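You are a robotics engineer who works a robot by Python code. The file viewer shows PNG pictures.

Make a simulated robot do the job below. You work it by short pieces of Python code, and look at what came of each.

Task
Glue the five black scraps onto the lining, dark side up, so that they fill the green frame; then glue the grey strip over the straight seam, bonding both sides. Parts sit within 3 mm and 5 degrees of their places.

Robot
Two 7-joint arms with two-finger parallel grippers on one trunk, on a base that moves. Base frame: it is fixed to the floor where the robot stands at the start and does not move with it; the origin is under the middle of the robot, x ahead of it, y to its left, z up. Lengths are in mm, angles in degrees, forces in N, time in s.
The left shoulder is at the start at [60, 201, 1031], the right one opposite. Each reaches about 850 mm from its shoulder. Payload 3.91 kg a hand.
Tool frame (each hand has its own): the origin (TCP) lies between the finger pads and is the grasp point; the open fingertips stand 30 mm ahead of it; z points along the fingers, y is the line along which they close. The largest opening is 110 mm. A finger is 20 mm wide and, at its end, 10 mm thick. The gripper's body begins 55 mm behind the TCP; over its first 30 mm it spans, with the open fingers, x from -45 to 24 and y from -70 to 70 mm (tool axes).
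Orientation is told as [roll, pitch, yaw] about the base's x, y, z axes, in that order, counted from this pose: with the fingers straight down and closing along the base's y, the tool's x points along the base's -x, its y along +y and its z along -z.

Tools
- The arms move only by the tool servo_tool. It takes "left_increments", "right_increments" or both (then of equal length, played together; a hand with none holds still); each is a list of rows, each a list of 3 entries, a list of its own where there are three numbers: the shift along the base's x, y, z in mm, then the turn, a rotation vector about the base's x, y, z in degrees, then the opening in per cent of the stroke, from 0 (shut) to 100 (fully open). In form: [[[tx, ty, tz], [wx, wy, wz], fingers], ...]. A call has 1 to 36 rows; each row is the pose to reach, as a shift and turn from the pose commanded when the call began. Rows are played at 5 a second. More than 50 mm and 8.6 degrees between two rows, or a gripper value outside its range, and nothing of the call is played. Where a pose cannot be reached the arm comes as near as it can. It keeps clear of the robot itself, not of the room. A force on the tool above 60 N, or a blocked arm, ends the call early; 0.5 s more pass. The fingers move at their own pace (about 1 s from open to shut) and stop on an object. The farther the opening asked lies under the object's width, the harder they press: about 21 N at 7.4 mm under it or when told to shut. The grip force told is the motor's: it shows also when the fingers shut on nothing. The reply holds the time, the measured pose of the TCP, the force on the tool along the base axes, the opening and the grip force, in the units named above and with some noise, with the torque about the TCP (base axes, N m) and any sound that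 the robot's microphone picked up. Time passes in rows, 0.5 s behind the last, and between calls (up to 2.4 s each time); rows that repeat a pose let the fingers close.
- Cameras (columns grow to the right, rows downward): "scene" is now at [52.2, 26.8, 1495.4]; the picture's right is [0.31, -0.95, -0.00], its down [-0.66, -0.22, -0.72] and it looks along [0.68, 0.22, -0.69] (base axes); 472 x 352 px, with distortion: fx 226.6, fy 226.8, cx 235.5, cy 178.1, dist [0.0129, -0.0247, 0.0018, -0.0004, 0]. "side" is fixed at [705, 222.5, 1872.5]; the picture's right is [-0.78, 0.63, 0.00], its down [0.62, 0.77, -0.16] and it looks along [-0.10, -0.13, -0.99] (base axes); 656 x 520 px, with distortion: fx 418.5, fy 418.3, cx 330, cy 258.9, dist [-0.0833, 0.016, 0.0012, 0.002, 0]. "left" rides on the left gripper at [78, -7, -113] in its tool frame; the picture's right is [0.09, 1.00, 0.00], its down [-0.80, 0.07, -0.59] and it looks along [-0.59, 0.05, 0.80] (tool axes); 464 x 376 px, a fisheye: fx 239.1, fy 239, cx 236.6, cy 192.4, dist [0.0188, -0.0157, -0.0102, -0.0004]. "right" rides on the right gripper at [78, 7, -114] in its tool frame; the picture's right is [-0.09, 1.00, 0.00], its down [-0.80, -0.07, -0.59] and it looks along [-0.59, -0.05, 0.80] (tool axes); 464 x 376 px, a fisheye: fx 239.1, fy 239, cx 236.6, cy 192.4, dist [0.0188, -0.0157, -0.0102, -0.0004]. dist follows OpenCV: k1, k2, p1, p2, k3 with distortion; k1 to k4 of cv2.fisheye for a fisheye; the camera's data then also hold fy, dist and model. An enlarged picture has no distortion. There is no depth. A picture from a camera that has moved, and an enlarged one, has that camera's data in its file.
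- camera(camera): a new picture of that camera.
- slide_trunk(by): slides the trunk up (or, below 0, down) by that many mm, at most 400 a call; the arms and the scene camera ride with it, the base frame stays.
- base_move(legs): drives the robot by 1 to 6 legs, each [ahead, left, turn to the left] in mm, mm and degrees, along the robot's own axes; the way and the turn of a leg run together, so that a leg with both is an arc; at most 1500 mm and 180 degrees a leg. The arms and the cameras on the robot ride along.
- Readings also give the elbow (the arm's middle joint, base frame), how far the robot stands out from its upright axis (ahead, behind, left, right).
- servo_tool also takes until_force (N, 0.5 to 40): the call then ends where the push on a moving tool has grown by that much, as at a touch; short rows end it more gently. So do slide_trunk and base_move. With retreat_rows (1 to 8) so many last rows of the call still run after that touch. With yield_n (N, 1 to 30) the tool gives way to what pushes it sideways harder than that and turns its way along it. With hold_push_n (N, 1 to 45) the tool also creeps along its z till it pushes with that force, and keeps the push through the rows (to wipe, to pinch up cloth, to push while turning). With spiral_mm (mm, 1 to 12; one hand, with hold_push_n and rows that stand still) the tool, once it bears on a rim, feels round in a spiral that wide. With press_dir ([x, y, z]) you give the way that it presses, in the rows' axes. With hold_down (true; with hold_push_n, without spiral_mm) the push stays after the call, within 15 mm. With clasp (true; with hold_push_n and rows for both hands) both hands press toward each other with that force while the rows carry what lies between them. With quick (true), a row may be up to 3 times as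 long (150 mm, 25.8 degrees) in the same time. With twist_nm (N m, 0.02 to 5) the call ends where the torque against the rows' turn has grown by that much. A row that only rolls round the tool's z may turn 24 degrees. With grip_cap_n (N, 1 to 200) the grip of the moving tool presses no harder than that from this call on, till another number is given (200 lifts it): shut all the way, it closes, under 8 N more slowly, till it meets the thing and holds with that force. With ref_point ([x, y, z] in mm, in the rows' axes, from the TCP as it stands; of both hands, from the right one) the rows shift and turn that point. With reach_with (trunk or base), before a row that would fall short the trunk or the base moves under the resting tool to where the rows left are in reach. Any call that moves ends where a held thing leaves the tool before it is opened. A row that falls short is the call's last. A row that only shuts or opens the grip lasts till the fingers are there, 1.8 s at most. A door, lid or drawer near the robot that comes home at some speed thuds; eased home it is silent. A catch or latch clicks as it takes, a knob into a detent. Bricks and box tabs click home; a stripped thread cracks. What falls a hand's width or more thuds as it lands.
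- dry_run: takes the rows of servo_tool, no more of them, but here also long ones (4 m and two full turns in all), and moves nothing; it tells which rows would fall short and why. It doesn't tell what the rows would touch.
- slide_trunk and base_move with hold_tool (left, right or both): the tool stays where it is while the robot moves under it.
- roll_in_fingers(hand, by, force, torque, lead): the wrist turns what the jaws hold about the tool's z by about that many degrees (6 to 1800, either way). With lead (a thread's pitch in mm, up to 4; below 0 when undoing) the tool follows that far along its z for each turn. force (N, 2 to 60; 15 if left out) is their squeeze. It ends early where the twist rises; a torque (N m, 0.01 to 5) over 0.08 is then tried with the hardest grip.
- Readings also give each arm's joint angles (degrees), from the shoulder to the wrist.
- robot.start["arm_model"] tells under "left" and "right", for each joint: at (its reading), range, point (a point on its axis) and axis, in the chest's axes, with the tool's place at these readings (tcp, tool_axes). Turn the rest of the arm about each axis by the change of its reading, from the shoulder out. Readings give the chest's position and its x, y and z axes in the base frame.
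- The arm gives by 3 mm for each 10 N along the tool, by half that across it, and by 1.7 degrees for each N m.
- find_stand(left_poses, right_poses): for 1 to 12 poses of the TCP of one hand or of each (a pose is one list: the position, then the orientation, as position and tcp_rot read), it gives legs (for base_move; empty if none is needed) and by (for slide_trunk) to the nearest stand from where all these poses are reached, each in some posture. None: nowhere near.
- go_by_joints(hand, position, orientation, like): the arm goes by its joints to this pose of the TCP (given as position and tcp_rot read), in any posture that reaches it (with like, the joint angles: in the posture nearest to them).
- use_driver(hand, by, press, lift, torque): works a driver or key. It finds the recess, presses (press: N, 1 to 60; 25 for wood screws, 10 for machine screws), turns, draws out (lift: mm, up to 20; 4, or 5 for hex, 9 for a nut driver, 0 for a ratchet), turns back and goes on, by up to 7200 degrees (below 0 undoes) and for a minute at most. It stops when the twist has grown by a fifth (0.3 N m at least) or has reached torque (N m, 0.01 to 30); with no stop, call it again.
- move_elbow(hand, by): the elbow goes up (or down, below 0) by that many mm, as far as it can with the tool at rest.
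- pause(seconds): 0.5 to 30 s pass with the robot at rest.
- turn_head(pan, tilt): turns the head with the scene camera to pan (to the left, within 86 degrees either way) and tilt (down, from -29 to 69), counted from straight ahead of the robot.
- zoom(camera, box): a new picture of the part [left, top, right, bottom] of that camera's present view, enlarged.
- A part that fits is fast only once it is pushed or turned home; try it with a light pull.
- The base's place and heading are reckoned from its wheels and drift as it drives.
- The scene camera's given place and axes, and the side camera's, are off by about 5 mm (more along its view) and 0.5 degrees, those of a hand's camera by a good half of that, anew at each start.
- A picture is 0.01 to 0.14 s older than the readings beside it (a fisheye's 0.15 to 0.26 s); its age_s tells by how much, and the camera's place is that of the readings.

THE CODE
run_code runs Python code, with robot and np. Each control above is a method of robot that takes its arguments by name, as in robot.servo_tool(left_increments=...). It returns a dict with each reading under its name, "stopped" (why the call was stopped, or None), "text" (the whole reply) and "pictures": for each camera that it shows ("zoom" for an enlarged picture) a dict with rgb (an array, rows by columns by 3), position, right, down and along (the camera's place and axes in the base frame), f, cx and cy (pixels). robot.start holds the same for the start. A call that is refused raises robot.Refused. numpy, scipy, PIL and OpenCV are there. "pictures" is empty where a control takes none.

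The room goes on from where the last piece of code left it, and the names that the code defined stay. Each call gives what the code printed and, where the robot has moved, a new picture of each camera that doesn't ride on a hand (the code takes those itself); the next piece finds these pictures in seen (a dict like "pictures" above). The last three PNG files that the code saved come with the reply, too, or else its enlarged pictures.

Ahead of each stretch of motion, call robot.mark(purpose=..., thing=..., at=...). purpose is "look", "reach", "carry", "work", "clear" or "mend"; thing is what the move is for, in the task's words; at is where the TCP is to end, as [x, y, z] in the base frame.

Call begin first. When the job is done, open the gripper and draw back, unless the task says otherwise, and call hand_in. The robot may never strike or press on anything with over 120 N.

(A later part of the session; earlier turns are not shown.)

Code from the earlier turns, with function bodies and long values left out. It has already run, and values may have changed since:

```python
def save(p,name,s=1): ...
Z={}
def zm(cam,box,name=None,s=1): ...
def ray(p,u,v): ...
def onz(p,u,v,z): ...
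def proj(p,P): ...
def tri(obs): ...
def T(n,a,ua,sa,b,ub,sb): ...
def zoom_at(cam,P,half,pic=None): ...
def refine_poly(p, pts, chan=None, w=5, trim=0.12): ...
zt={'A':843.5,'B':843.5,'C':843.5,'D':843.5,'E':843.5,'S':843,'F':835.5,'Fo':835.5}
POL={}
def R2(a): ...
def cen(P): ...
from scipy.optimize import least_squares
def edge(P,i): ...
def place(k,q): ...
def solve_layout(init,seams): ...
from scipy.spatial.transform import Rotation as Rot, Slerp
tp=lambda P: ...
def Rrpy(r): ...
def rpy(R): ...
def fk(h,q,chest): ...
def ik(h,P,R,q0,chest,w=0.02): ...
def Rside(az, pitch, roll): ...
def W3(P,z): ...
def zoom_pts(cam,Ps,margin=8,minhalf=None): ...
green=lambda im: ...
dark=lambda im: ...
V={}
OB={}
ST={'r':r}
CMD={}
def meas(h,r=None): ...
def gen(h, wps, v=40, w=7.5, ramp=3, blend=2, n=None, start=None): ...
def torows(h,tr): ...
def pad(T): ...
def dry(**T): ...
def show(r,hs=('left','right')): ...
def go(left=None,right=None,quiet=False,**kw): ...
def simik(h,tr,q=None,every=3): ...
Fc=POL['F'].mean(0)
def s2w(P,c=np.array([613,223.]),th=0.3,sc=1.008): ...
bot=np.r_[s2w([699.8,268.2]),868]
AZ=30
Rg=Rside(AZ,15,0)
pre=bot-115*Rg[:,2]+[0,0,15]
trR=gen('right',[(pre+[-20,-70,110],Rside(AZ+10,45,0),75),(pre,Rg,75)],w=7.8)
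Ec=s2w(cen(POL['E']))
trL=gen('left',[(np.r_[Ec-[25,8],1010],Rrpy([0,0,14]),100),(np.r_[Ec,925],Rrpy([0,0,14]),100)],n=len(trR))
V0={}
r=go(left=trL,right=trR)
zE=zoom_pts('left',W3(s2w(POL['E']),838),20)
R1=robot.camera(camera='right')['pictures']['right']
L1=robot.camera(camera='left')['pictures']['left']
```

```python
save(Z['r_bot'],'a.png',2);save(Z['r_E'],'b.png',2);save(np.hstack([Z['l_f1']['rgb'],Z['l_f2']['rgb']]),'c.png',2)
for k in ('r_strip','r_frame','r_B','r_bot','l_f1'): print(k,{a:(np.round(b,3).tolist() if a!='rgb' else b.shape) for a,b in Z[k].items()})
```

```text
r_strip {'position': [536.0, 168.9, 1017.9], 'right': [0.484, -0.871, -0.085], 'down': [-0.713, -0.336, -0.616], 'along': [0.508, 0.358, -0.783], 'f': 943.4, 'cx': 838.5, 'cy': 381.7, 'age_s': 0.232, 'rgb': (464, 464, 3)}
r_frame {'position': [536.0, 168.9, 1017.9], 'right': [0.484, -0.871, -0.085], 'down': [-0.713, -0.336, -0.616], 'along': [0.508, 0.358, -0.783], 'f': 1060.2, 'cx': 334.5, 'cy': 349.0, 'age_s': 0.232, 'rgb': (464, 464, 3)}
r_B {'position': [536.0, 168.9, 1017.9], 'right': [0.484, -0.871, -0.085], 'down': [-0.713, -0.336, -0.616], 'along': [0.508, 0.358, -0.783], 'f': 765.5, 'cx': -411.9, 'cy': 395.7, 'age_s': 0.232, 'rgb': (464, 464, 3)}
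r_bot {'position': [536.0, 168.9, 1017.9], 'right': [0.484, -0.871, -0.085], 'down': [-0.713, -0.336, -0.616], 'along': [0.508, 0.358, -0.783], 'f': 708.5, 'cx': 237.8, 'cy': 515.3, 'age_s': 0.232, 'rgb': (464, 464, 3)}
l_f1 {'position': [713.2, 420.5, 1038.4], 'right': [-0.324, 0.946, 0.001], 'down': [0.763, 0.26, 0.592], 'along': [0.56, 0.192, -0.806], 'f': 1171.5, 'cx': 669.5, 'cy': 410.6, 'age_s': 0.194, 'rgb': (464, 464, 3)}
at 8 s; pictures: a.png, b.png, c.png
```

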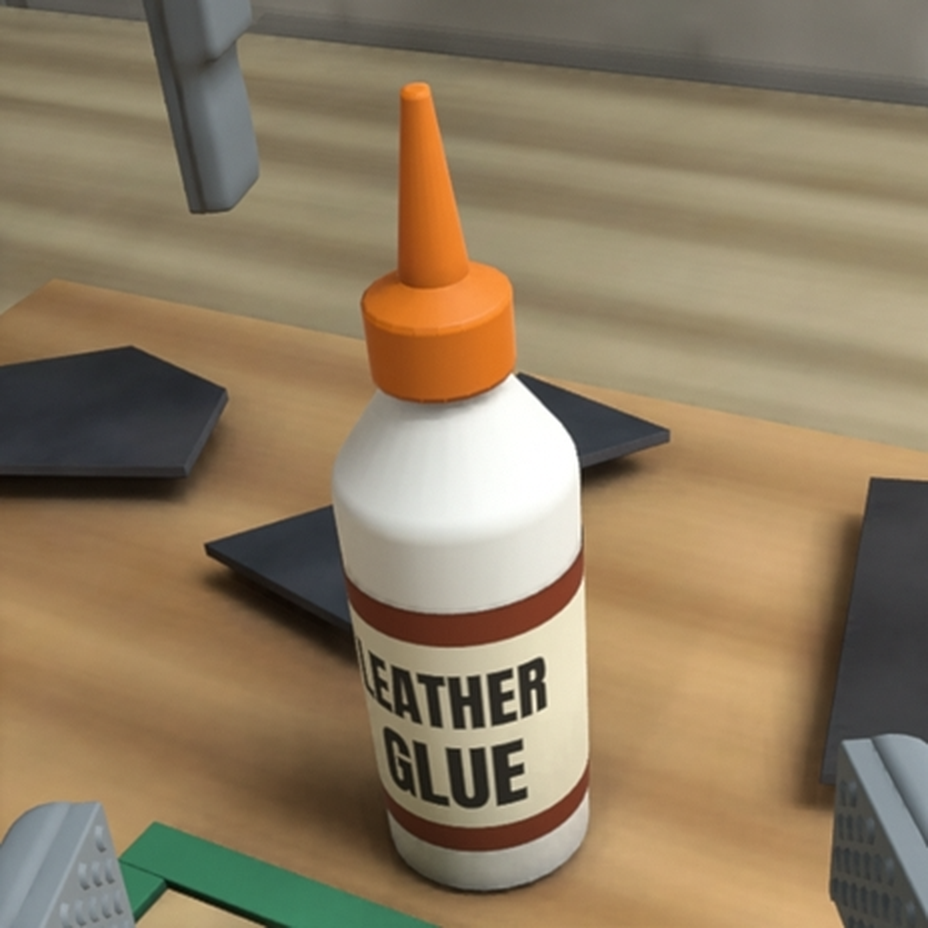

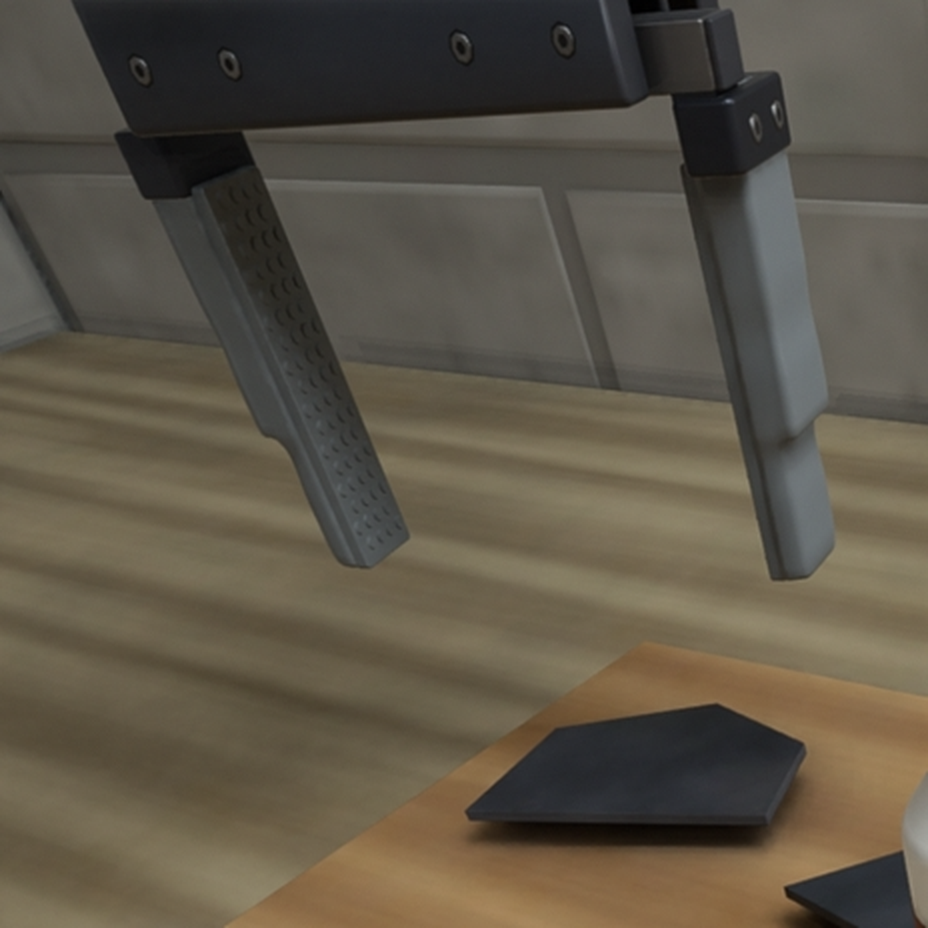

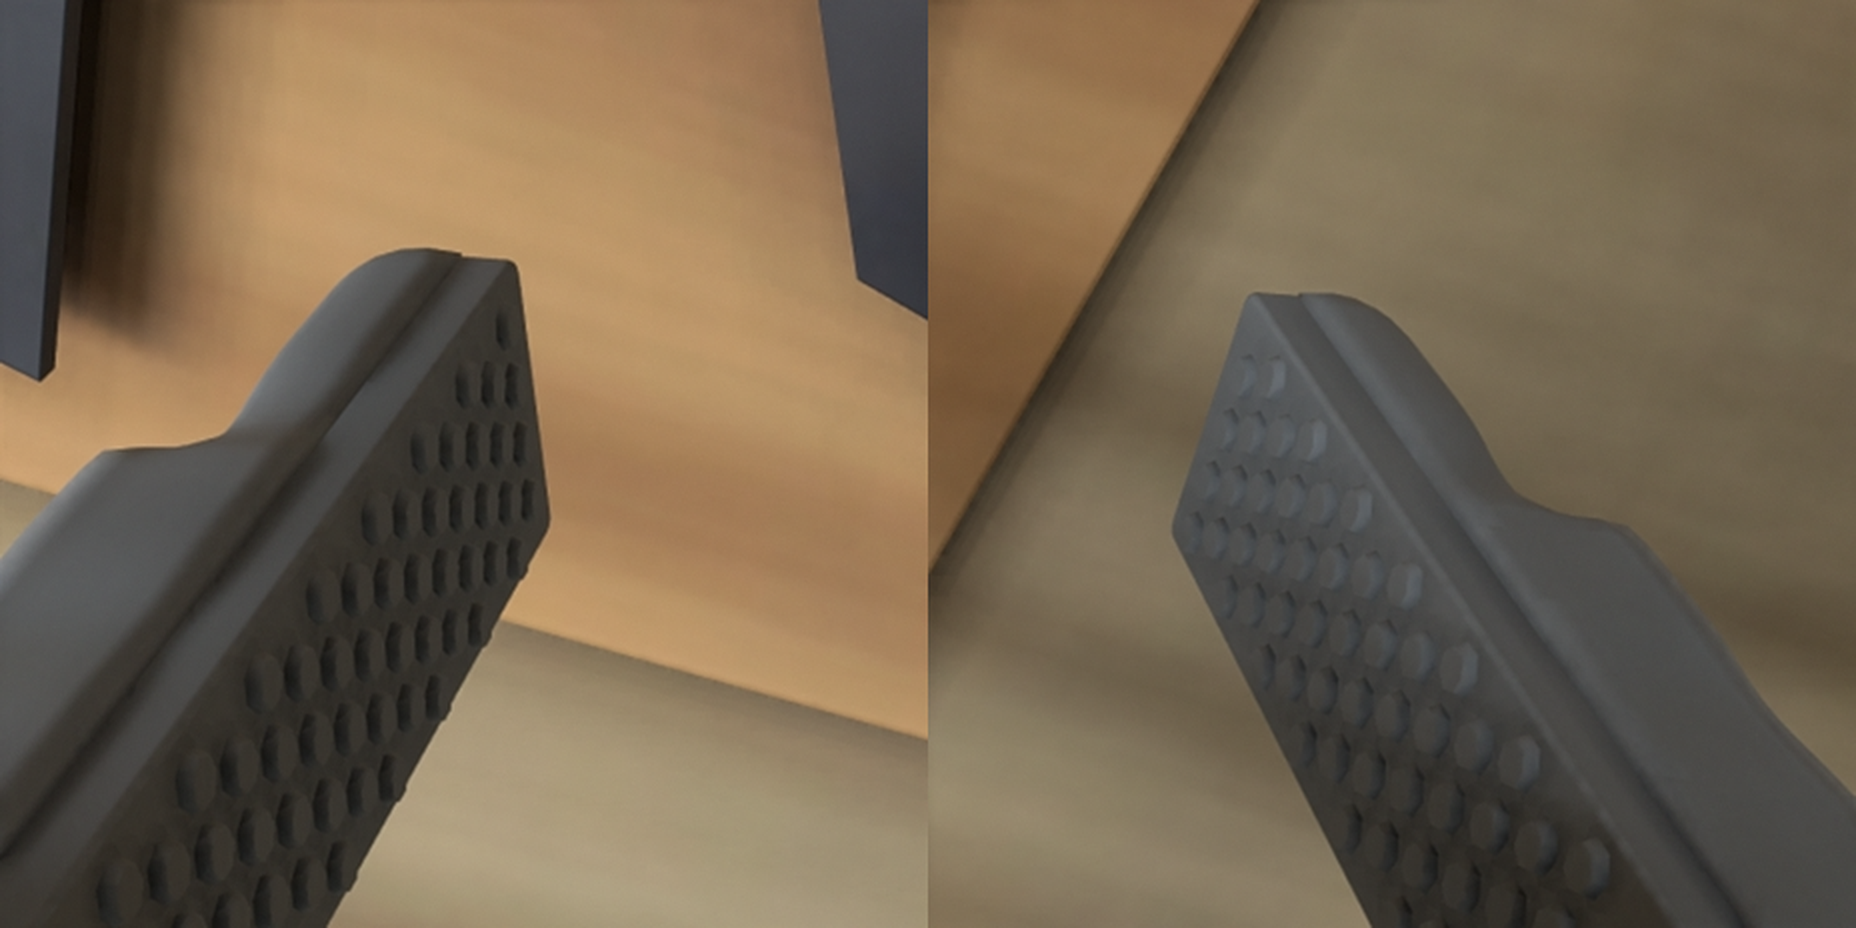

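```python
px=lambda *a:(np.array(a,float)+.5)/2-.5
# observations: (camname, shotid, pic, pointname, uv)
OBS=[];SHOT={}
def shot(name,h,r=None): SHOT[name]=(h,)+meas(h,r)
SHOT['L1']=('left',np.array([545.8,311.8,1171.0]),Rrpy([0,.2,0]));SHOT['R1']=('right',np.array([543.2,-63.5,1169.7]),Rrpy([0,.2,0]))
shot('L2','left');shot('R2','right')
for c,s_ in (('left','L1'),('right','R1'),('scene',None)):
    for i in range(4): OBS.append((c,s_,V[c],('Fo',i,0),OB[c][0][i],.5))
for k in ['A','B','C','D','E','S','Fo']:
    for i,P in enumerate(POL[k]): OBS.append(('side',None,Z['k'+k],(k,i,0),proj(Z['k'+k],np.r_[P,zt[k]])[0],.5))
def add(c,s_,pn,lst,sg=.6):
    for key,uv in lst: OBS.append((c,s_,Z[pn],key,px(*uv),sg))
add('left','L2','l_E',[(('E',i,0),uv) for i,uv in enumerate([(117,260),(769,252),(679,567),(385,657),(153,523)])])
add('right','R2','r_strip',[(('S',1,0),(188,699)),(('S',0,0),(274,737)),(('S',3,0),(777,296)),(('S',2,0),(698,273)),(('S',0,1),(289,750)),(('S',3,1),(786,311))])
add('right','R2','r_frame',[(('Fo',2,0),(190,384))])
add('right','R2','r_B',[(('B',3,0),(117,344)),(('B',3,1),(111,356)),(('B',4,0),(462,371)),(('B',0,0),(669,667)),(('B',0,1),(657,682)),(('B',1,0),(219,666)),(('B',1,1),(211,680)),(('B',2,0),(299,514))])
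add('right','R2','r_E',[(('E',1,0),(466,811)),(('E',0,0),(768,815)),(('E',4,0),(806,743)),(('E',3,0),(717,703)),(('E',2,0),(556,728))])
add('right','R2','r_bot',[(('D',3,0),(204,544)),(('D',0,0),(670,430)),(('C',2,0),(870,478))])
tip=lambda s_,sx,sy,w:('tip',s_,sx,sy,w)
add('right','R2','r_E',[(tip('L2',-1,1,109.8),(409,538)),(tip('L2',1,1,109.8),(371,568))],1.)
add('left','L2','l_f1',[(tip('L2',1,-1,109.8),(517,261)),(tip('L2',-1,-1,109.8),(551,523))],1.)
add('left','L2','l_f2',[(tip('L2',1,1,109.8),(325,292)),(tip('L2',-1,1,109.8),(243,530))],1.)
add('right','R2','r_bot',[(tip('R2',1,-1,83),(101,801)),(tip('R2',1,1,83),(842,740)),(tip('R2',-1,1,83),(830,898))],1.)
add('right','R2','r_frame',[(tip('R2',1,-1,83),(106,355)),(tip('R2',-1,-1,83),(164,568))],1.)
keys=[(k,i) for k in ['A','B','C','D','E','S','Fo'] for i in range(len(POL[k]))]
def corr(pic,d,e=None,tcp=None):
    # d: mount error in camera axes (t,rotvec deg); e: arm pose error in base axes about tcp
    Rc=np.array([pic['right'],pic['down'],pic['along']],float).T;U,_,Vt=np.linalg.svd(Rc);Rc=U@Vt
    p=np.array(pic['position'])+Rc@d[:3];Rc=Rc@Rot.from_rotvec(d[3:],degrees=True).as_matrix()
    if e is not None:
        Re=Rot.from_rotvec(e[3:],degrees=True).as_matrix();p=tcp+e[:3]+Re@(p-tcp);Rc=Re@Rc
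    q=dict(pic);q.update(position=p,right=Rc[:,0],down=Rc[:,1],along=Rc[:,2]);return q
def unpack(x):
    D={};i=0
    for c in ('left','right','scene','side'): D[c]=x[i:i+6];i+=6
    for s_ in SHOT: D[s_]=x[i:i+6];i+=6
    for n_ in ('zf','zp','zs','tp','ts','padx','pady'): D[n_]=x[i];i+=1
    for k in keys: D[k]=x[i:i+2];i+=2
    return D
def point(D,key):
    if key[0]=='tip':
        _,s_,sx,sy,w=key;h,p,R=SHOT[s_];e=D[s_]
        return p+e[:3]+Rot.from_rotvec(e[3:],degrees=True).as_matrix()@R@np.array([sx*(10+D['padx']),sy*(w/2+D['pady']),30])
    k,i,b=key;z=D['zf'] if k=='Fo' else D['zs']-b*D['ts'] if k=='S' else D['zp']-b*D['tp']
    return np.r_[D[(k,i)],z]
def resid(x):
    D=unpack(x);r=[];C={}
    for c,s_,pic,key,uv,sg in OBS:
        if id(pic) not in C: C[id(pic)]=corr(pic,D[c],D[s_] if s_ else None,SHOT[s_][1] if s_ else None)
        r+=list((proj(C[id(pic)],point(D,key))[0]-uv)/sg)
    for c in ('left','right'): r+=list(D[c]/[2.5,2.5,3.5,.3,.3,.3])
    r+=list(D['scene']/[4,4,7,.5,.5,.5])+list(D['side']/[8,8,8,.5,.5,.8])
    for s_ in SHOT: r+=list(D[s_]/[.6,.6,.6,.15,.15,.15])
    r+=[D['padx']/.5,D['pady']/.4]
    return np.array(r)
def BA():
    x0=np.r_[np.zeros(24+6*len(SHOT)),828,836,836,3,3,0,0,np.concatenate([s2w(POL[k][i]) for k,i in keys])]
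    s=least_squares(resid,x0,loss='soft_l1',f_scale=2);D=unpack(s.x)
    cov=np.linalg.inv(s.jac.T@s.jac);sd=unpack(np.sqrt(np.diag(cov)))
    print('cost',s.cost,'n',len(s.fun),'max',np.abs(s.fun).max())
    for k in D:
        if isinstance(k,str): print(k,np.round(D[k],2).tolist(),'+-',np.round(sd[k],2).tolist())
    return D,s
D,s=BA()
WP={k:np.array([D[(k,i)] for i in range(len(POL[k]))]) for k in ['A','B','C','D','E','S','Fo']}
for k in WP: print(k,cen(WP[k]),np.linalg.norm(WP[k]-np.roll(WP[k],-1,0),axis=1))
```

```text
cost 30.178949328010326 n 220 max 2.713845556633032
left [1.11, 3.54, 1.89, 0.08, -0.35, 0.26] +- [0.61, 0.5, 0.68, 0.17, 0.19, 0.08]
right [1.6, -0.88, -3.61, 0.14, 0.21, 0.04] +- [0.4, 0.41, 0.93, 0.13, 0.12, 0.1]
scene [-2.25, -2.47, 6.24, -0.0, 0.08, 0.44] +- [2.94, 2.94, 1.77, 0.22, 0.2, 0.14]
side [3.2, 8.3, 3.86, -0.04, -0.15, -0.04] +- [4.21, 5.16, 1.88, 0.28, 0.23, 0.1]
L1 [0.0, -0.81, -0.38, -0.21, 0.06, -0.01] +- [0.56, 0.71, 0.56, 0.16, 0.13, 0.11]
R1 [-0.19, -0.12, 0.38, 0.11, 0.01, -0.0] +- [0.57, 0.56, 0.61, 0.12, 0.12, 0.11]
L2 [-0.07, -0.02, -0.34, -0.03, 0.02, 0.01] +- [0.5, 0.52, 0.5, 0.14, 0.14, 0.12]
R2 [0.2, 0.86, 0.37, 0.07, 0.03, 0.03] +- [0.48, 0.56, 0.49, 0.11, 0.12, 0.11]
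zf 835.87 +- 0.72
zp 843.73 +- 0.67
zs 843.73 +- 0.68
tp 2.78 +- 0.17
ts 2.82 +- 0.18
padx -0.31 +- 0.08
pady 0.51 +- 0.24
A [777.3  -8.6] [99.5 30.  56.2 47.1 40.7]
B [785.3 101.9] [59.9 39.8 47.2 53.3 68.5]
C [782.3 213.6] [29.6 98.1 26.7 64.1 40.5]
D [786.1 332.1] [40.7 64.2 58.3 46.7 56.5 48.3]
E [784.2 444.2] [86.4 45.6 47.1 40.8 36.7]
S [624.7 431.5] [18.1 97.7 17.9 97.5]
Fo [611.6 222.7] [225.1 125.4 225.  125.3]
at 8 s; pictures: none, as the robot has not moved
```

```python
def CP(pic,c,s_=None): return corr(pic,D[c],D[s_] if s_ else None,SHOT[s_][1] if s_ else None)
def zat(pic,uv,xy):
    o,d=ray(pic,*uv);t=((xy-o[:2])@d[:2])/(d[:2]@d[:2]);return (o+t*d)[2]
pf=CP(Z['r_frame'],'right','R2');c=onz(pf,*px(206,470),D['zf']);print('inner corner',c,'lining z',zat(pf,px(208,483),c[:2]))
ps=CP(Z['r_strip'],'right','R2');c=onz(ps,*px(443,640),D['zs']-D['ts']);print('riser corner',c,'board z',zat(ps,px(475,673),c[:2]))
pb=CP(Z['r_bot'],'right','R2');sb=CP(Z['bs'],'side')
X,e=tri([(pb,*px(415,91)),(sb,(495+.5)/1.5-.5,(405+.5)/1.5-.5)]);print('tip',X,e)
ctr=onz(sb,(405+568)/2/1.5-.17,(312+479)/2/1.5-.17,905);print('body centre',ctr)
def lat(pic,uv,xy):
    o,d=ray(pic,*uv);t=((xy-o[:2])@d[:2])/(d[:2]@d[:2]);P=o+t*d;n=np.array([-d[1],d[0]])/np.linalg.norm(d[:2]);return round(float((P[:2]-xy)@n),1),round(float(P[2]),1)
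for uv in [(333,490),(581,470),(345,585),(585,560),(388,825),(590,800),(362,310),(515,295),(401,95),(430,92)]: print(uv,lat(pb,px(*uv),X[:2]))
print('base front',onz(pb,*px(492,890),833),np.linalg.norm(onz(pb,*px(492,890),833)[:2]-X[:2]))
BT=X
# hand-camera housing of the left hand, in its tool frame
zc=zoom_pts('scene',np.array([meas('right')[0]+meas('right')[1]@np.array(v) for v in [(78,7,-114),(0,0,0),(0,0,-200)]]),20);save(zc,'a.png',2)
Z['rcam_side']=zoom_pts('side',np.array([meas('right')[0]+meas('right')[1]@np.array(v) for v in [(78,7,-114),(0,0,0),(0,0,-200)]]),20);save(Z['rcam_side'],'b.png',1.5);Z['rcam_scene']=zc
```

```text
inner corner [664.2 322.6 835.9] lining z 833.6771175764959
riser corner [599.6 416.9 840.9] board z 833.66533826777
tip [704.3 275.2 956.9] [0.1, 0.1]
body centre [704.2 274.9 905. ]
(333, 490) (18.5, 906.4)
(581, 470) (-19.3, 905.2)
(345, 585) (19.2, 890.0)
(585, 560) (-19.5, 889.7)
(388, 825) (19.3, 837.5)
(590, 800) (-19.2, 838.3)
(362, 310) (10.2, 931.7)
(515, 295) (-10.9, 931.4)
(401, 95) (1.6, 956.7)
(430, 92) (-2.0, 956.6)
base front [689.2 266.6 833. ] 17.310275338729124
at 8 s; pictures: a.png, b.png
```

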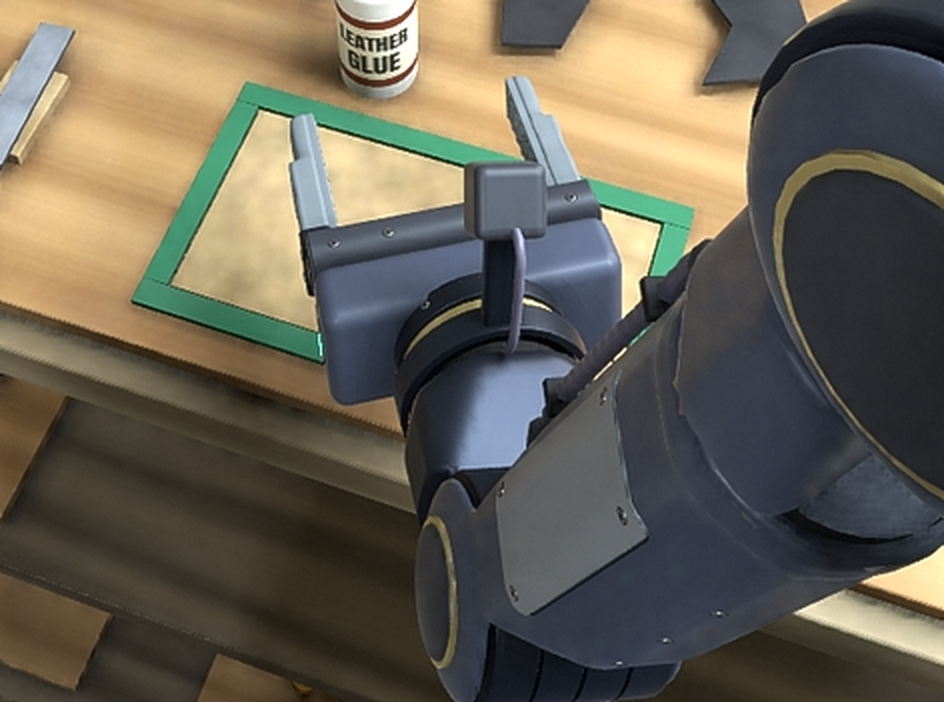

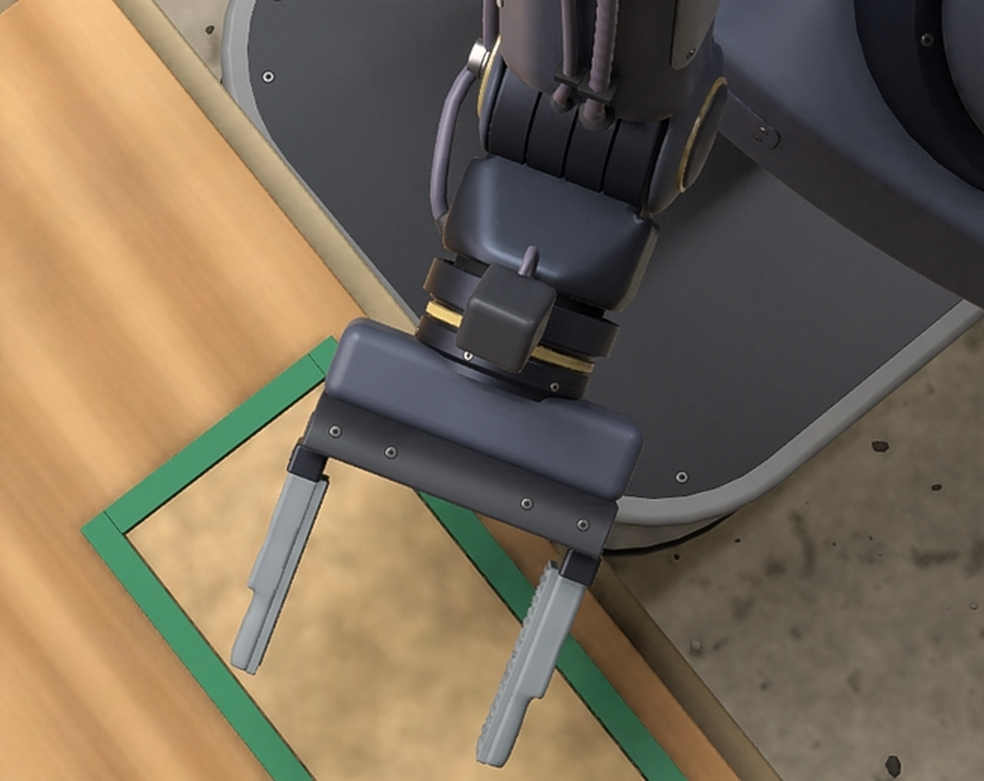

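```python
ZB=833.7
def yawR(a): return Rrpy([0,0,a])
def grasp_between(P,i,j,off=0,yaw_hint=0):
    a0,a1,n1=edge(P,i);b0,b1,n2=edge(P,j);d=n1-n2;d/=np.linalg.norm(d)
    t=np.array([d[1],-d[0]]);c=cen(P)
    if abs(off)>0:
        # move toward the narrow side
        s=np.sign((n1+n2)@t);c=c+s*off*t
    s1=((a0-c)@n1)/(d@n1);s2=((b0-c)@n2)/(d@n2)
    yaw=np.degrees(np.arctan2(d[1],d[0]))-90;yaw=(yaw-yaw_hint+90)%180-90+yaw_hint
    return c+d*(s1+s2)/2,yaw,s1-s2
gE,yE,wE=grasp_between(WP['E'],1,4,5,14);print(gE,yE,wE)
ALPHA=17
Rg=Rside(AZ,ALPHA,0);BG=np.array([704.3,275.1,872.])-8*Rg[:,2]
def bias(h): return CMD[h][0]-meas(h)[0]
print(bias('left'),bias('right'))
trR=gen('right',[(BG-45*Rg[:,2]+[0,1,1],Rg,62),(BG+[0,1,0],Rg,62)],v=[26,16])
trL=gen('left',[(np.r_[gE,871.0]+[.3,.6,-.6],yawR(yE),90)],n=len(trR))
dry(left=trL,right=trR)
robot.mark(purpose='reach',thing='glue bottle (right hand), first black scrap (left hand)',at=BG.tolist())
r=go(left=trL,right=trR)
save(zm('left',[140,90,340,230]),'a.png',2)
save(robot.camera(camera='right')['pictures']['right'],'b.png',2)
save(zoom_pts('scene',[np.r_[gE,842]+[0,60,0],np.r_[gE,842]-[0,60,0]],5),'c.png',2)
```

```text
[789.3 444.4] 14.093836595622221 80.82973905638298
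[ 0.5  0.9 -1.1] [0.3 2.6 0.1]
9 rows: every row is in reach
t 10.6 stopped: None chest [186.5, 51.5, 1029.8]
left [788.2, 441.9, 870.8] [0.2, 0.2, 13.8] F [-0.5, 0.4, -0.6] w 98.9 gf 0.1 q [13.9, 53.0, -6.0, 54.6, -15.8, 67.2, 2.0] cmd [789.6 445.  870.4]
right [697.0, 270.5, 873.3] [-0.3, 72.7, -150.5] F [-0.4, 0.1, 0.4] w 67.7 gf 0.1 q [-40.1, 72.1, 4.6, 95.2, 23.7, -53.5, 150.6] cmd [697.7 272.3 874.3]
at 11 s; pictures: scene, side, a.png, b.png, c.png
```

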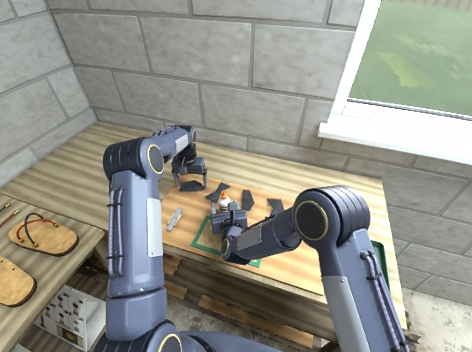

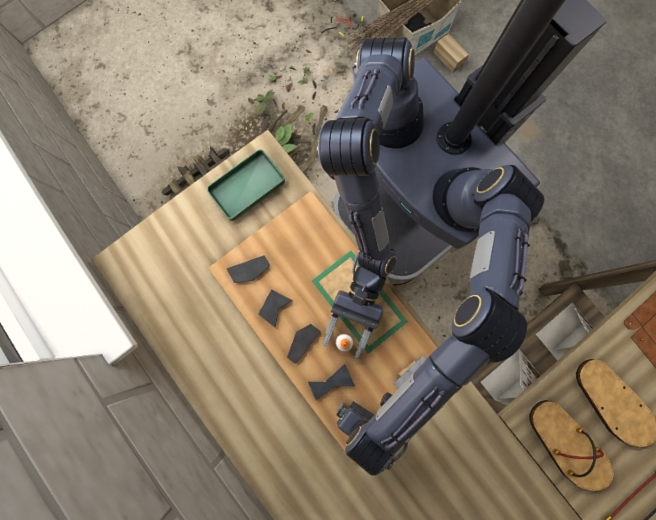

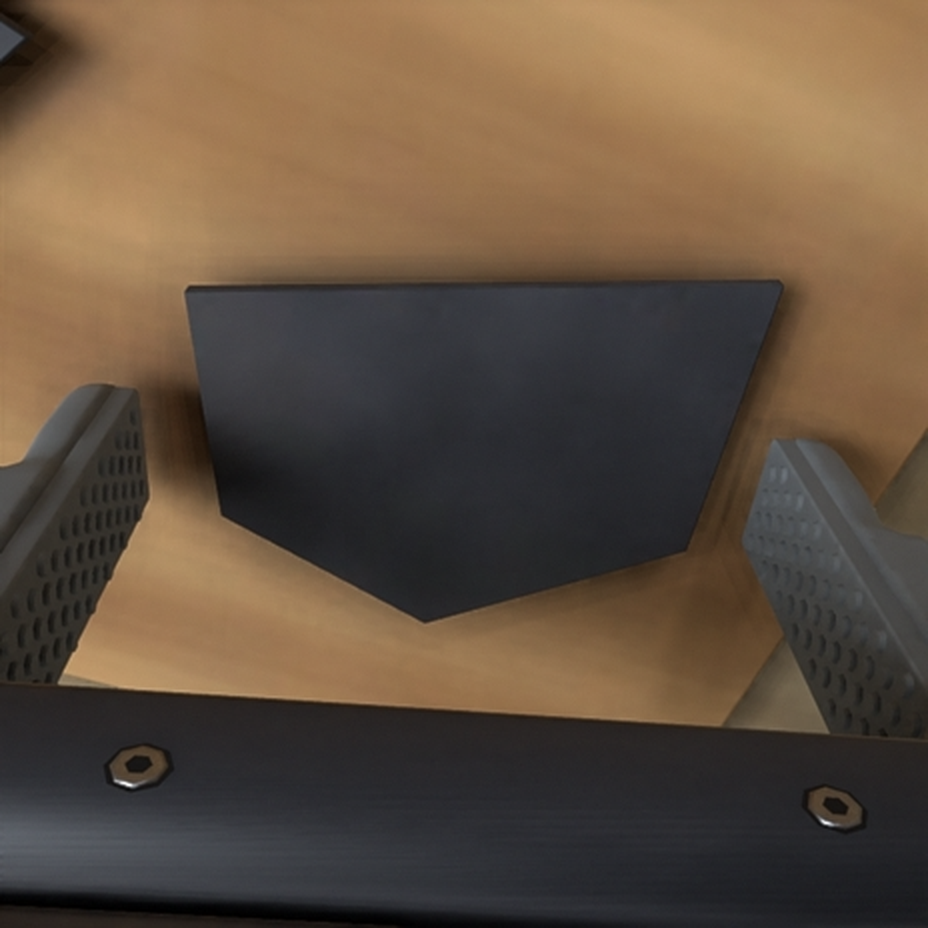

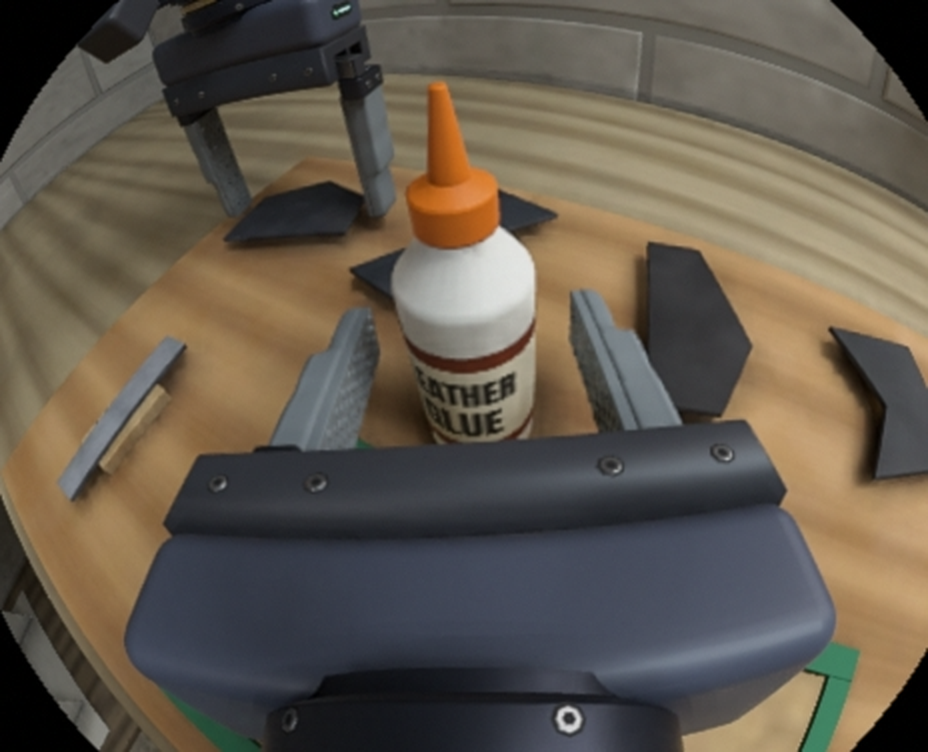

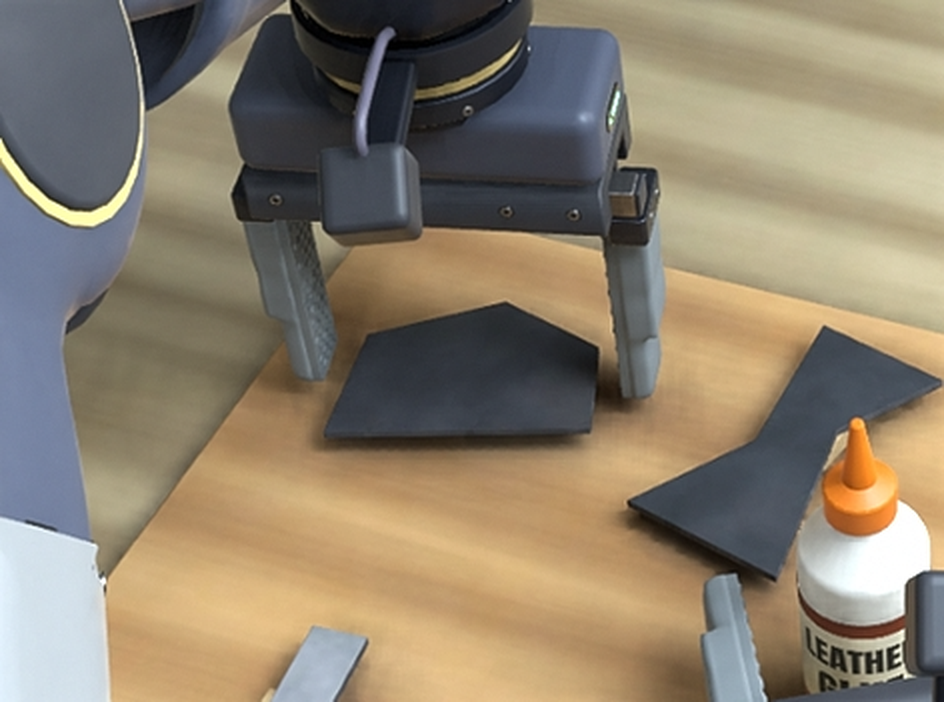

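```python
shot('L3','left');shot('R3','right')
Z['l3']=zm('left',[140,90,340,230]);Z['r3']=zm('right',[95,70,205,135]);Z['r3b']=zm('right',[160,30,310,225])
Z['r3c']=zm('right',[315,110,464,250])
for c,ss in (('left',[('L1',V['left']),('L2',Z['l_E']),('L3',Z['l3'])]),('right',[('R1',V['right']),('R2',Z['r_E']),('R3',Z['r3'])])):
    for s_,pic in ss:
        h,p,R=SHOT[s_];Rc=np.array([pic['right'],pic['down'],pic['along']]).T
        print(s_,np.round(R.T@(pic['position']-p),2).tolist(),np.round(Rot.from_matrix(R.T@Rc).as_rotvec(degrees=True),2).tolist())
save(Z['r3'],'a.png',2);save(Z['r3b'],'b.png',2);save(Z['r3c'],'c.png',2)
```

```text
L1 [78.0, -6.6, -113.03] [-29.4, -26.97, 81.78]
L2 [77.8, -8.05, -112.21] [-29.19, -27.04, 81.76]
L3 [77.81, -5.41, -111.35] [-29.38, -27.03, 81.85]
R1 [77.49, 5.8, -111.83] [-27.64, -30.16, 91.48]
R2 [78.16, 5.41, -113.53] [-27.55, -30.37, 91.42]
R3 [78.44, 7.87, -112.4] [-27.62, -30.23, 91.4]
at 11 s; pictures: a.png, b.png, c.png
```

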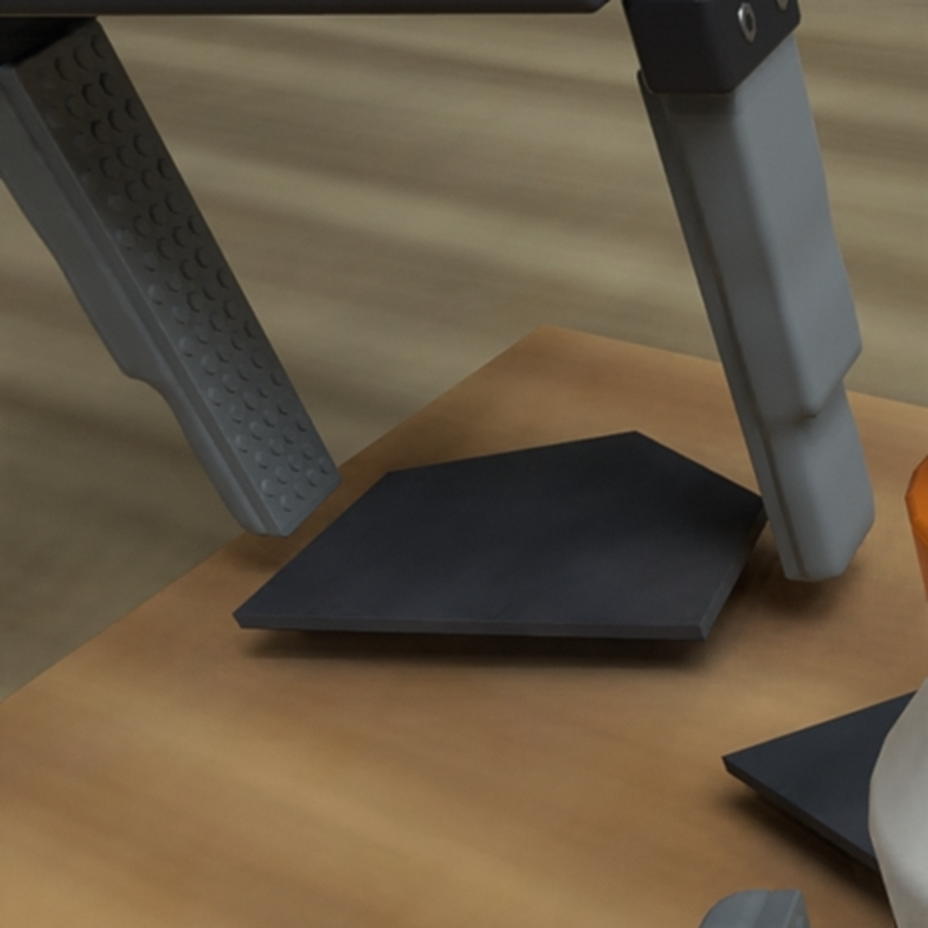

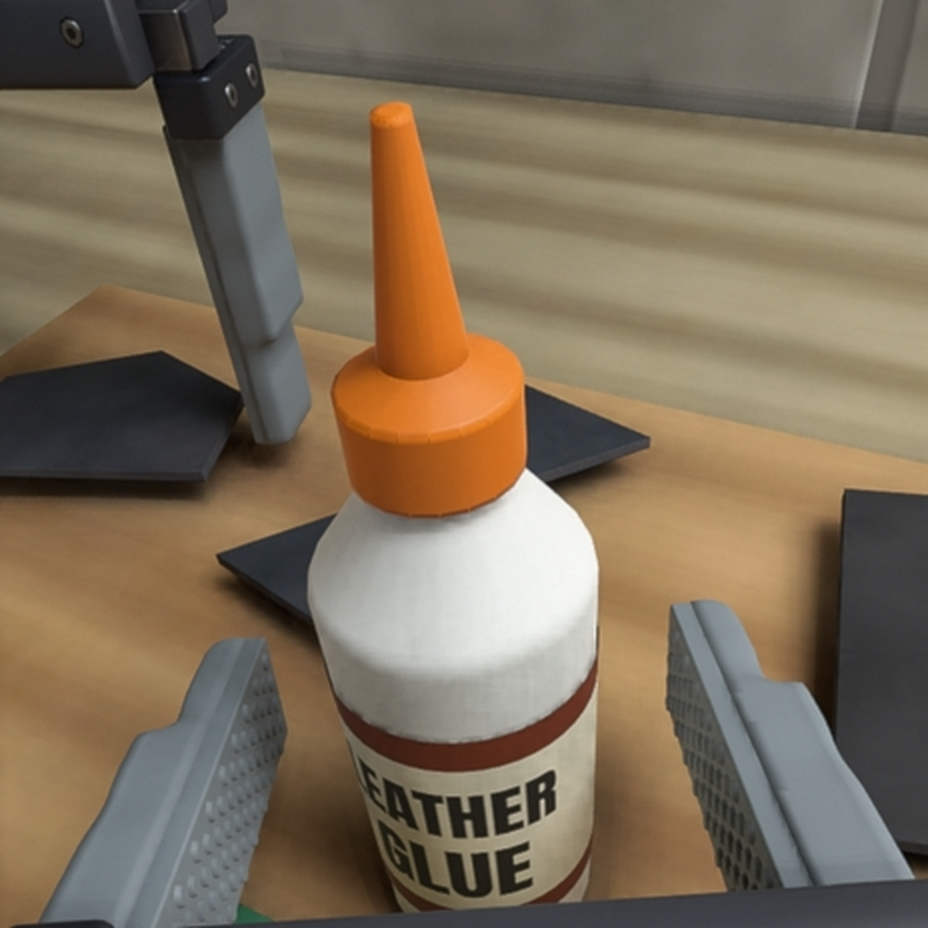

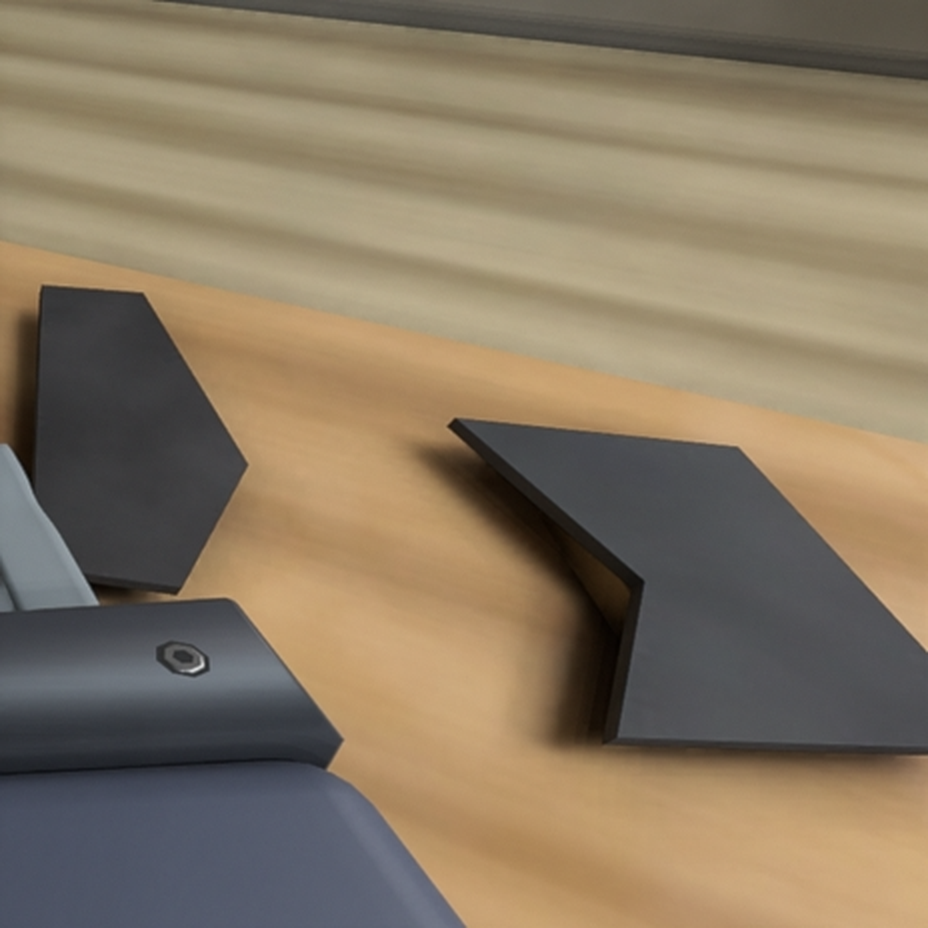

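```python
MOUNT={'left':(np.array([78,-7,-112.8]),Rot.from_rotvec([-29.32,-27.01,81.8],degrees=True).as_matrix()),'right':(np.array([78,6.8,-113.6]),Rot.from_rotvec([-27.6,-30.25,91.43],degrees=True).as_matrix())}
def campose(pic):
    Rc=np.array([pic['right'],pic['down'],pic['along']],float).T;U,_,Vt=np.linalg.svd(Rc);return np.array(pic['position'],float),U@Vt
def toolfrom(pic,h):
    p,Rc=campose(pic);R=Rc@MOUNT[h][1].T;return p-R@MOUNT[h][0],R
for c,ss in (('left',[('L1',V['left']),('L2',Z['l_E']),('L3',Z['l3'])]),('right',[('R1',V['right']),('R2',Z['r_E']),('R3',Z['r3'])])):
    for s_,pic in ss:
        p,R=toolfrom(pic,c);print(s_,p,SHOT[s_][1],np.round(rpy(R),2).tolist());SHOT[s_]=(c,p,R)
add('left','L3','l3',[(('E',i,0),uv) for i,uv in enumerate([(185,293),(784,285),(688,550),(426,623),(221,515)])])
add('left','L3','l3',[(tip('L3',1,-1,98.9),(138,390)),(tip('L3',-1,-1,98.9),(150,497)),(tip('L3',1,1,98.9),(776,439)),(tip('L3',-1,1,98.9),(742,541))],1.)
add('right','R3','r3',[(('E',1,0),(233,613)),(('E',1,1),(241,628)),(('E',0,0),(703,626)),(('E',0,1),(707,640)),(('E',3,0),(636,431)),(('E',2,0),(387,473)),(('D',3,0),(722,757))])
add('right','R3','r3',[(tip('L3',-1,1,98.9),(342,481)),(tip('L3',1,1,98.9),(287,537)),(tip('L3',1,-1,98.9),(786,579))],1.)
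add('right','R3','r3b',[(('D',0,0),(650,437)),(('C',2,0),(845,489))])
add('right','R3','r3b',[(tip('R3',1,-1,67.7),(265,638)),(tip('R3',1,1,67.7),(671,605))],1.)
add('right','R3','r3c',[(('C',2,0),(42,285)),(('C',3,0),(144,293)),(('C',4,0),(249,464)),(('B',3,0),(455,417)),(('B',4,0),(738,447)),(('B',2,0),(644,581)),(('B',1,0),(617,737))])
D,s=BA()
WP={k:np.array([D[(k,i)] for i in range(len(POL[k]))]) for k in ['A','B','C','D','E','S','Fo']}
for k in WP: print(k,cen(WP[k]),np.linalg.norm(WP[k]-np.roll(WP[k],-1,0),axis=1))
def truepose(s_):
    h,p,R=SHOT[s_];e=D[s_];return p+e[:3],Rot.from_rotvec(e[3:],degrees=True).as_matrix()@R
p,R=truepose('L3');gE,yE,wE=grasp_between(WP['E'],1,4,5,14)
print('left true',p,rpy(R),'want',gE,yE,'tip z',p[2]-30,'piece bottom',D['zp']-D['tp'])
X,e=tri([(CP(Z['r_bot'],'right','R2'),*px(415,91)),(CP(Z['r3b'],'right','R3'),*px(391,112)),(CP(Z['bs'],'side'),(495+.5)/1.5-.5,(405+.5)/1.5-.5)]);print('tip',X,e);BT=X
p,R=truepose('R3');print('right true',p,'bottle axis in tool',R.T@(np.r_[X[:2],872]-p),'tip in tool',R.T@(X-p))
```

```text
L1 [ 545.9  312.4 1171.3] [ 545.8  311.8 1171. ] [0.07, 0.17, 0.04]
L2 [786.9 446.2 925.4] [786.5 447.4 926.1] [0.19, 0.16, 13.81]
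L3 [788.1 443.5 869.4] [788.2 441.9 870.8] [0.24, 0.15, 13.75]
R1 [ 543.6  -64.3 1167.9] [ 543.2  -63.5 1169.7] [0.09, 0.23, -0.01]
R2 [609.5 219.7 912.8] [610.3 218.3 912.7] [-0.02, 74.76, -149.72]
R3 [698.7 270.1 873.3] [697.  270.5 873.3] [-0.18, 72.7, -150.39]
cost 51.13172339615007 n 292 max 3.9213534732289186
left [-0.7, 3.39, 1.9, 0.16, -0.2, 0.24] +- [0.55, 0.48, 0.52, 0.16, 0.17, 0.07]
right [0.0, -0.64, -4.34, 0.15, 0.18, 0.04] +- [0.34, 0.35, 0.75, 0.11, 0.1, 0.09]
scene [-1.74, -2.15, 4.96, -0.03, 0.07, 0.4] +- [2.91, 2.91, 1.7, 0.22, 0.2, 0.14]
side [2.57, 10.9, 2.51, 0.13, -0.13, -0.08] +- [4.15, 5.29, 1.8, 0.28, 0.23, 0.09]
L1 [-0.07, -0.6, -0.17, -0.19, 0.06, -0.04] +- [0.56, 0.64, 0.53, 0.15, 0.13, 0.1]
R1 [-0.24, 0.09, 0.21, 0.09, 0.02, 0.05] +- [0.57, 0.55, 0.58, 0.11, 0.12, 0.1]
L2 [-0.29, 1.04, -1.05, 0.03, 0.04, 0.02] +- [0.46, 0.5, 0.54, 0.14, 0.14, 0.11]
R2 [1.0, -0.54, -1.1, -0.03, 0.06, -0.04] +- [0.53, 0.44, 0.48, 0.09, 0.11, 0.09]
L3 [1.15, -0.7, 1.63, -0.05, -0.0, 0.01] +- [0.5, 0.48, 0.54, 0.13, 0.14, 0.11]
R3 [-2.35, 0.79, 0.69, 0.09, 0.01, 0.04] +- [0.49, 0.41, 0.49, 0.09, 0.11, 0.1]
zf 834.57 +- 0.64
zp 842.22 +- 0.57
zs 842.46 +- 0.61
tp 2.78 +- 0.13
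ts 2.82 +- 0.18
padx -0.31 +- 0.07
pady 0.72 +- 0.18
A [777.6  -9.8] [99.8 30.1 56.3 47.2 40.8]
B [785.6 101.2] [60.2 39.9 47.4 53.5 68.6]
C [782.5 213.1] [29.7 98.3 26.9 64.2 40.7]
D [786.1 331.9] [40.7 64.3 58.4 46.9 56.6 48.3]
E [784.2 444.1] [86.7 45.6 47.4 40.8 36.7]
S [624.4 431.4] [18.1 97.8 17.9 97.6]
Fo [611.3 222. ] [225.6 125.6 225.5 125.6]
left true [789.2 442.8 871. ] [ 0.2  0.2 13.8] want [789.3 444.3] 14.181317904915716 tip z 841.049247034867 piece bottom 839.4422335510654
tip [704.4 275.2 955.7] [0.1, 0.1, 0.0]
right true [696.3 270.9 874. ] bottle axis in tool [0.8 0.4 9.3] tip in tool [ 80.7   0.2 -15.5]
at 11 s; pictures: none, as the robot has not moved
```

```python
READ={'L1':[545.8,311.8,1171.0],'L2':[786.5,447.4,926.1],'L3':[788.2,441.9,870.8],'R1':[543.2,-63.5,1169.7],'R2':[610.3,218.3,912.7],'R3':[697.0,270.5,873.3]}
def resid(x):
    D=unpack(x);r=[];C={}
    for c,s_,pic,key,uv,sg in OBS:
        if id(pic) not in C: C[id(pic)]=corr(pic,D[c],D[s_] if s_ else None,SHOT[s_][1] if s_ else None)
        r+=list((proj(C[id(pic)],point(D,key))[0]-uv)/sg)
    for c in ('left','right'): r+=list(D[c]/[3,3,4,.3,.3,.3])
    r+=list(D['scene']/[4,4,7,.5,.5,.5])+list(D['side']/[8,8,8,.5,.5,.8])
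    for s_ in SHOT: r+=list((D[s_]-np.r_[(np.array(READ[s_])-SHOT[s_][1])*.6,0,0,0])/[.7,.7,.7,.12,.12,.12])
    r+=[D['padx']/.5,D['pady']/.4]
    return np.array(r)
D,s=BA()
WP={k:np.array([D[(k,i)] for i in range(len(POL[k]))]) for k in ['A','B','C','D','E','S','Fo']}
for k in WP: print(k,cen(WP[k]),np.linalg.norm(WP[k]-np.roll(WP[k],-1,0),axis=1))
p,R=truepose('L3');gE,yE,wE=grasp_between(WP['E'],1,4,5,14)
print('left true',p,rpy(R),'want',gE,yE,'tip z',p[2]-30,'piece top',D['zp'])
for (c,s_,pic,key,uv,sg),e in zip(OBS,s.fun[:2*len(OBS)].reshape(-1,2)):
    if np.abs(e).max()>1.6 or key[0]=='tip': print(c,s_,key,e*sg)
```

```text
cost 39.31393454222291 n 292 max 3.051199734883994
left [-0.53, 3.4, 1.96, 0.17, -0.25, 0.22] +- [0.51, 0.45, 0.52, 0.15, 0.16, 0.07]
right [0.18, -0.71, -4.26, 0.14, 0.13, 0.03] +- [0.3, 0.32, 0.75, 0.1, 0.09, 0.08]
scene [-1.84, -2.05, 5.34, -0.02, 0.09, 0.38] +- [2.91, 2.9, 1.73, 0.22, 0.2, 0.13]
side [2.21, 10.0, 3.14, 0.09, -0.12, -0.11] +- [4.11, 5.2, 1.82, 0.28, 0.23, 0.09]
L1 [-0.1, -1.11, -0.3, -0.11, 0.03, -0.01] +- [0.62, 0.72, 0.6, 0.12, 0.11, 0.09]
R1 [-0.51, 0.54, 1.27, 0.03, 0.01, 0.04] +- [0.63, 0.62, 0.65, 0.09, 0.1, 0.09]
L2 [-0.43, 0.9, -0.81, -0.02, 0.02, 0.01] +- [0.47, 0.44, 0.55, 0.11, 0.11, 0.09]
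R2 [1.16, -0.92, -0.97, -0.02, 0.04, -0.02] +- [0.49, 0.44, 0.5, 0.08, 0.09, 0.08]
L3 [1.04, -1.0, 1.94, -0.03, 0.0, 0.02] +- [0.49, 0.43, 0.54, 0.11, 0.12, 0.09]
R3 [-2.38, 0.62, 0.96, 0.07, 0.0, 0.01] +- [0.46, 0.39, 0.52, 0.08, 0.1, 0.08]
zf 834.77 +- 0.64
zp 842.48 +- 0.57
zs 842.65 +- 0.61
tp 2.77 +- 0.12
ts 2.82 +- 0.18
padx -0.31 +- 0.07
pady 0.7 +- 0.18
A [777.7  -9.7] [99.7 30.  56.3 47.2 40.8]
B [785.6 101.1] [60.1 39.9 47.3 53.4 68.6]
C [782.5 213. ] [29.6 98.2 26.9 64.1 40.7]
D [786.1 331.7] [40.7 64.3 58.3 46.8 56.5 48.3]
E [784.1 443.8] [86.6 45.6 47.4 40.8 36.7]
S [624.4 431. ] [18.1 97.8 17.9 97.6]
Fo [611.4 221.8] [225.4 125.6 225.4 125.5]
left true [789.1 442.5 871.4] [ 0.2  0.2 13.8] want [789.2 444. ] 14.183611678713504 tip z 841.3630138697087 piece top 842.4848879727115
right R2 ('tip', 'L2', -1, 1, 109.8) [ 0.5 -1. ]
right R2 ('tip', 'L2', 1, 1, 109.8) [-1.  -0.3]
left L2 ('tip', 'L2', 1, -1, 109.8) [ 0.1 -0.7]
left L2 ('tip', 'L2', -1, -1, 109.8) [0.4 0.2]
left L2 ('tip', 'L2', 1, 1, 109.8) [-0.8 -0.2]
left L2 ('tip', 'L2', -1, 1, 109.8) [0.8 0.5]
right R2 ('tip', 'R2', 1, -1, 83) [-0.6  0.5]
right R2 ('tip', 'R2', 1, 1, 83) [-0.1  1.4]
right R2 ('tip', 'R2', -1, 1, 83) [ 0.5 -3.1]
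right R2 ('tip', 'R2', 1, -1, 83) [0.3 0.3]
right R2 ('tip', 'R2', -1, -1, 83) [-0.  -0.4]
left L3 ('tip', 'L3', 1, -1, 98.9) [ 0.1 -0.9]
left L3 ('tip', 'L3', -1, -1, 98.9) [0.1 0.6]
left L3 ('tip', 'L3', 1, 1, 98.9) [-1.  -0.4]
left L3 ('tip', 'L3', -1, 1, 98.9) [0.2 0.3]
right R3 ('tip', 'L3', -1, 1, 98.9) [ 0.5 -0.8]
right R3 ('tip', 'L3', 1, 1, 98.9) [-0.5  0.2]
right R3 ('tip', 'L3', 1, -1, 98.9) [0.4 0.4]
right R3 ('tip', 'R3', 1, -1, 67.7) [ 0.2 -0.2]
right R3 ('tip', 'R3', 1, 1, 67.7) [-0.1  0.2]
at 11 s; pictures: none, as the robot has not moved
```

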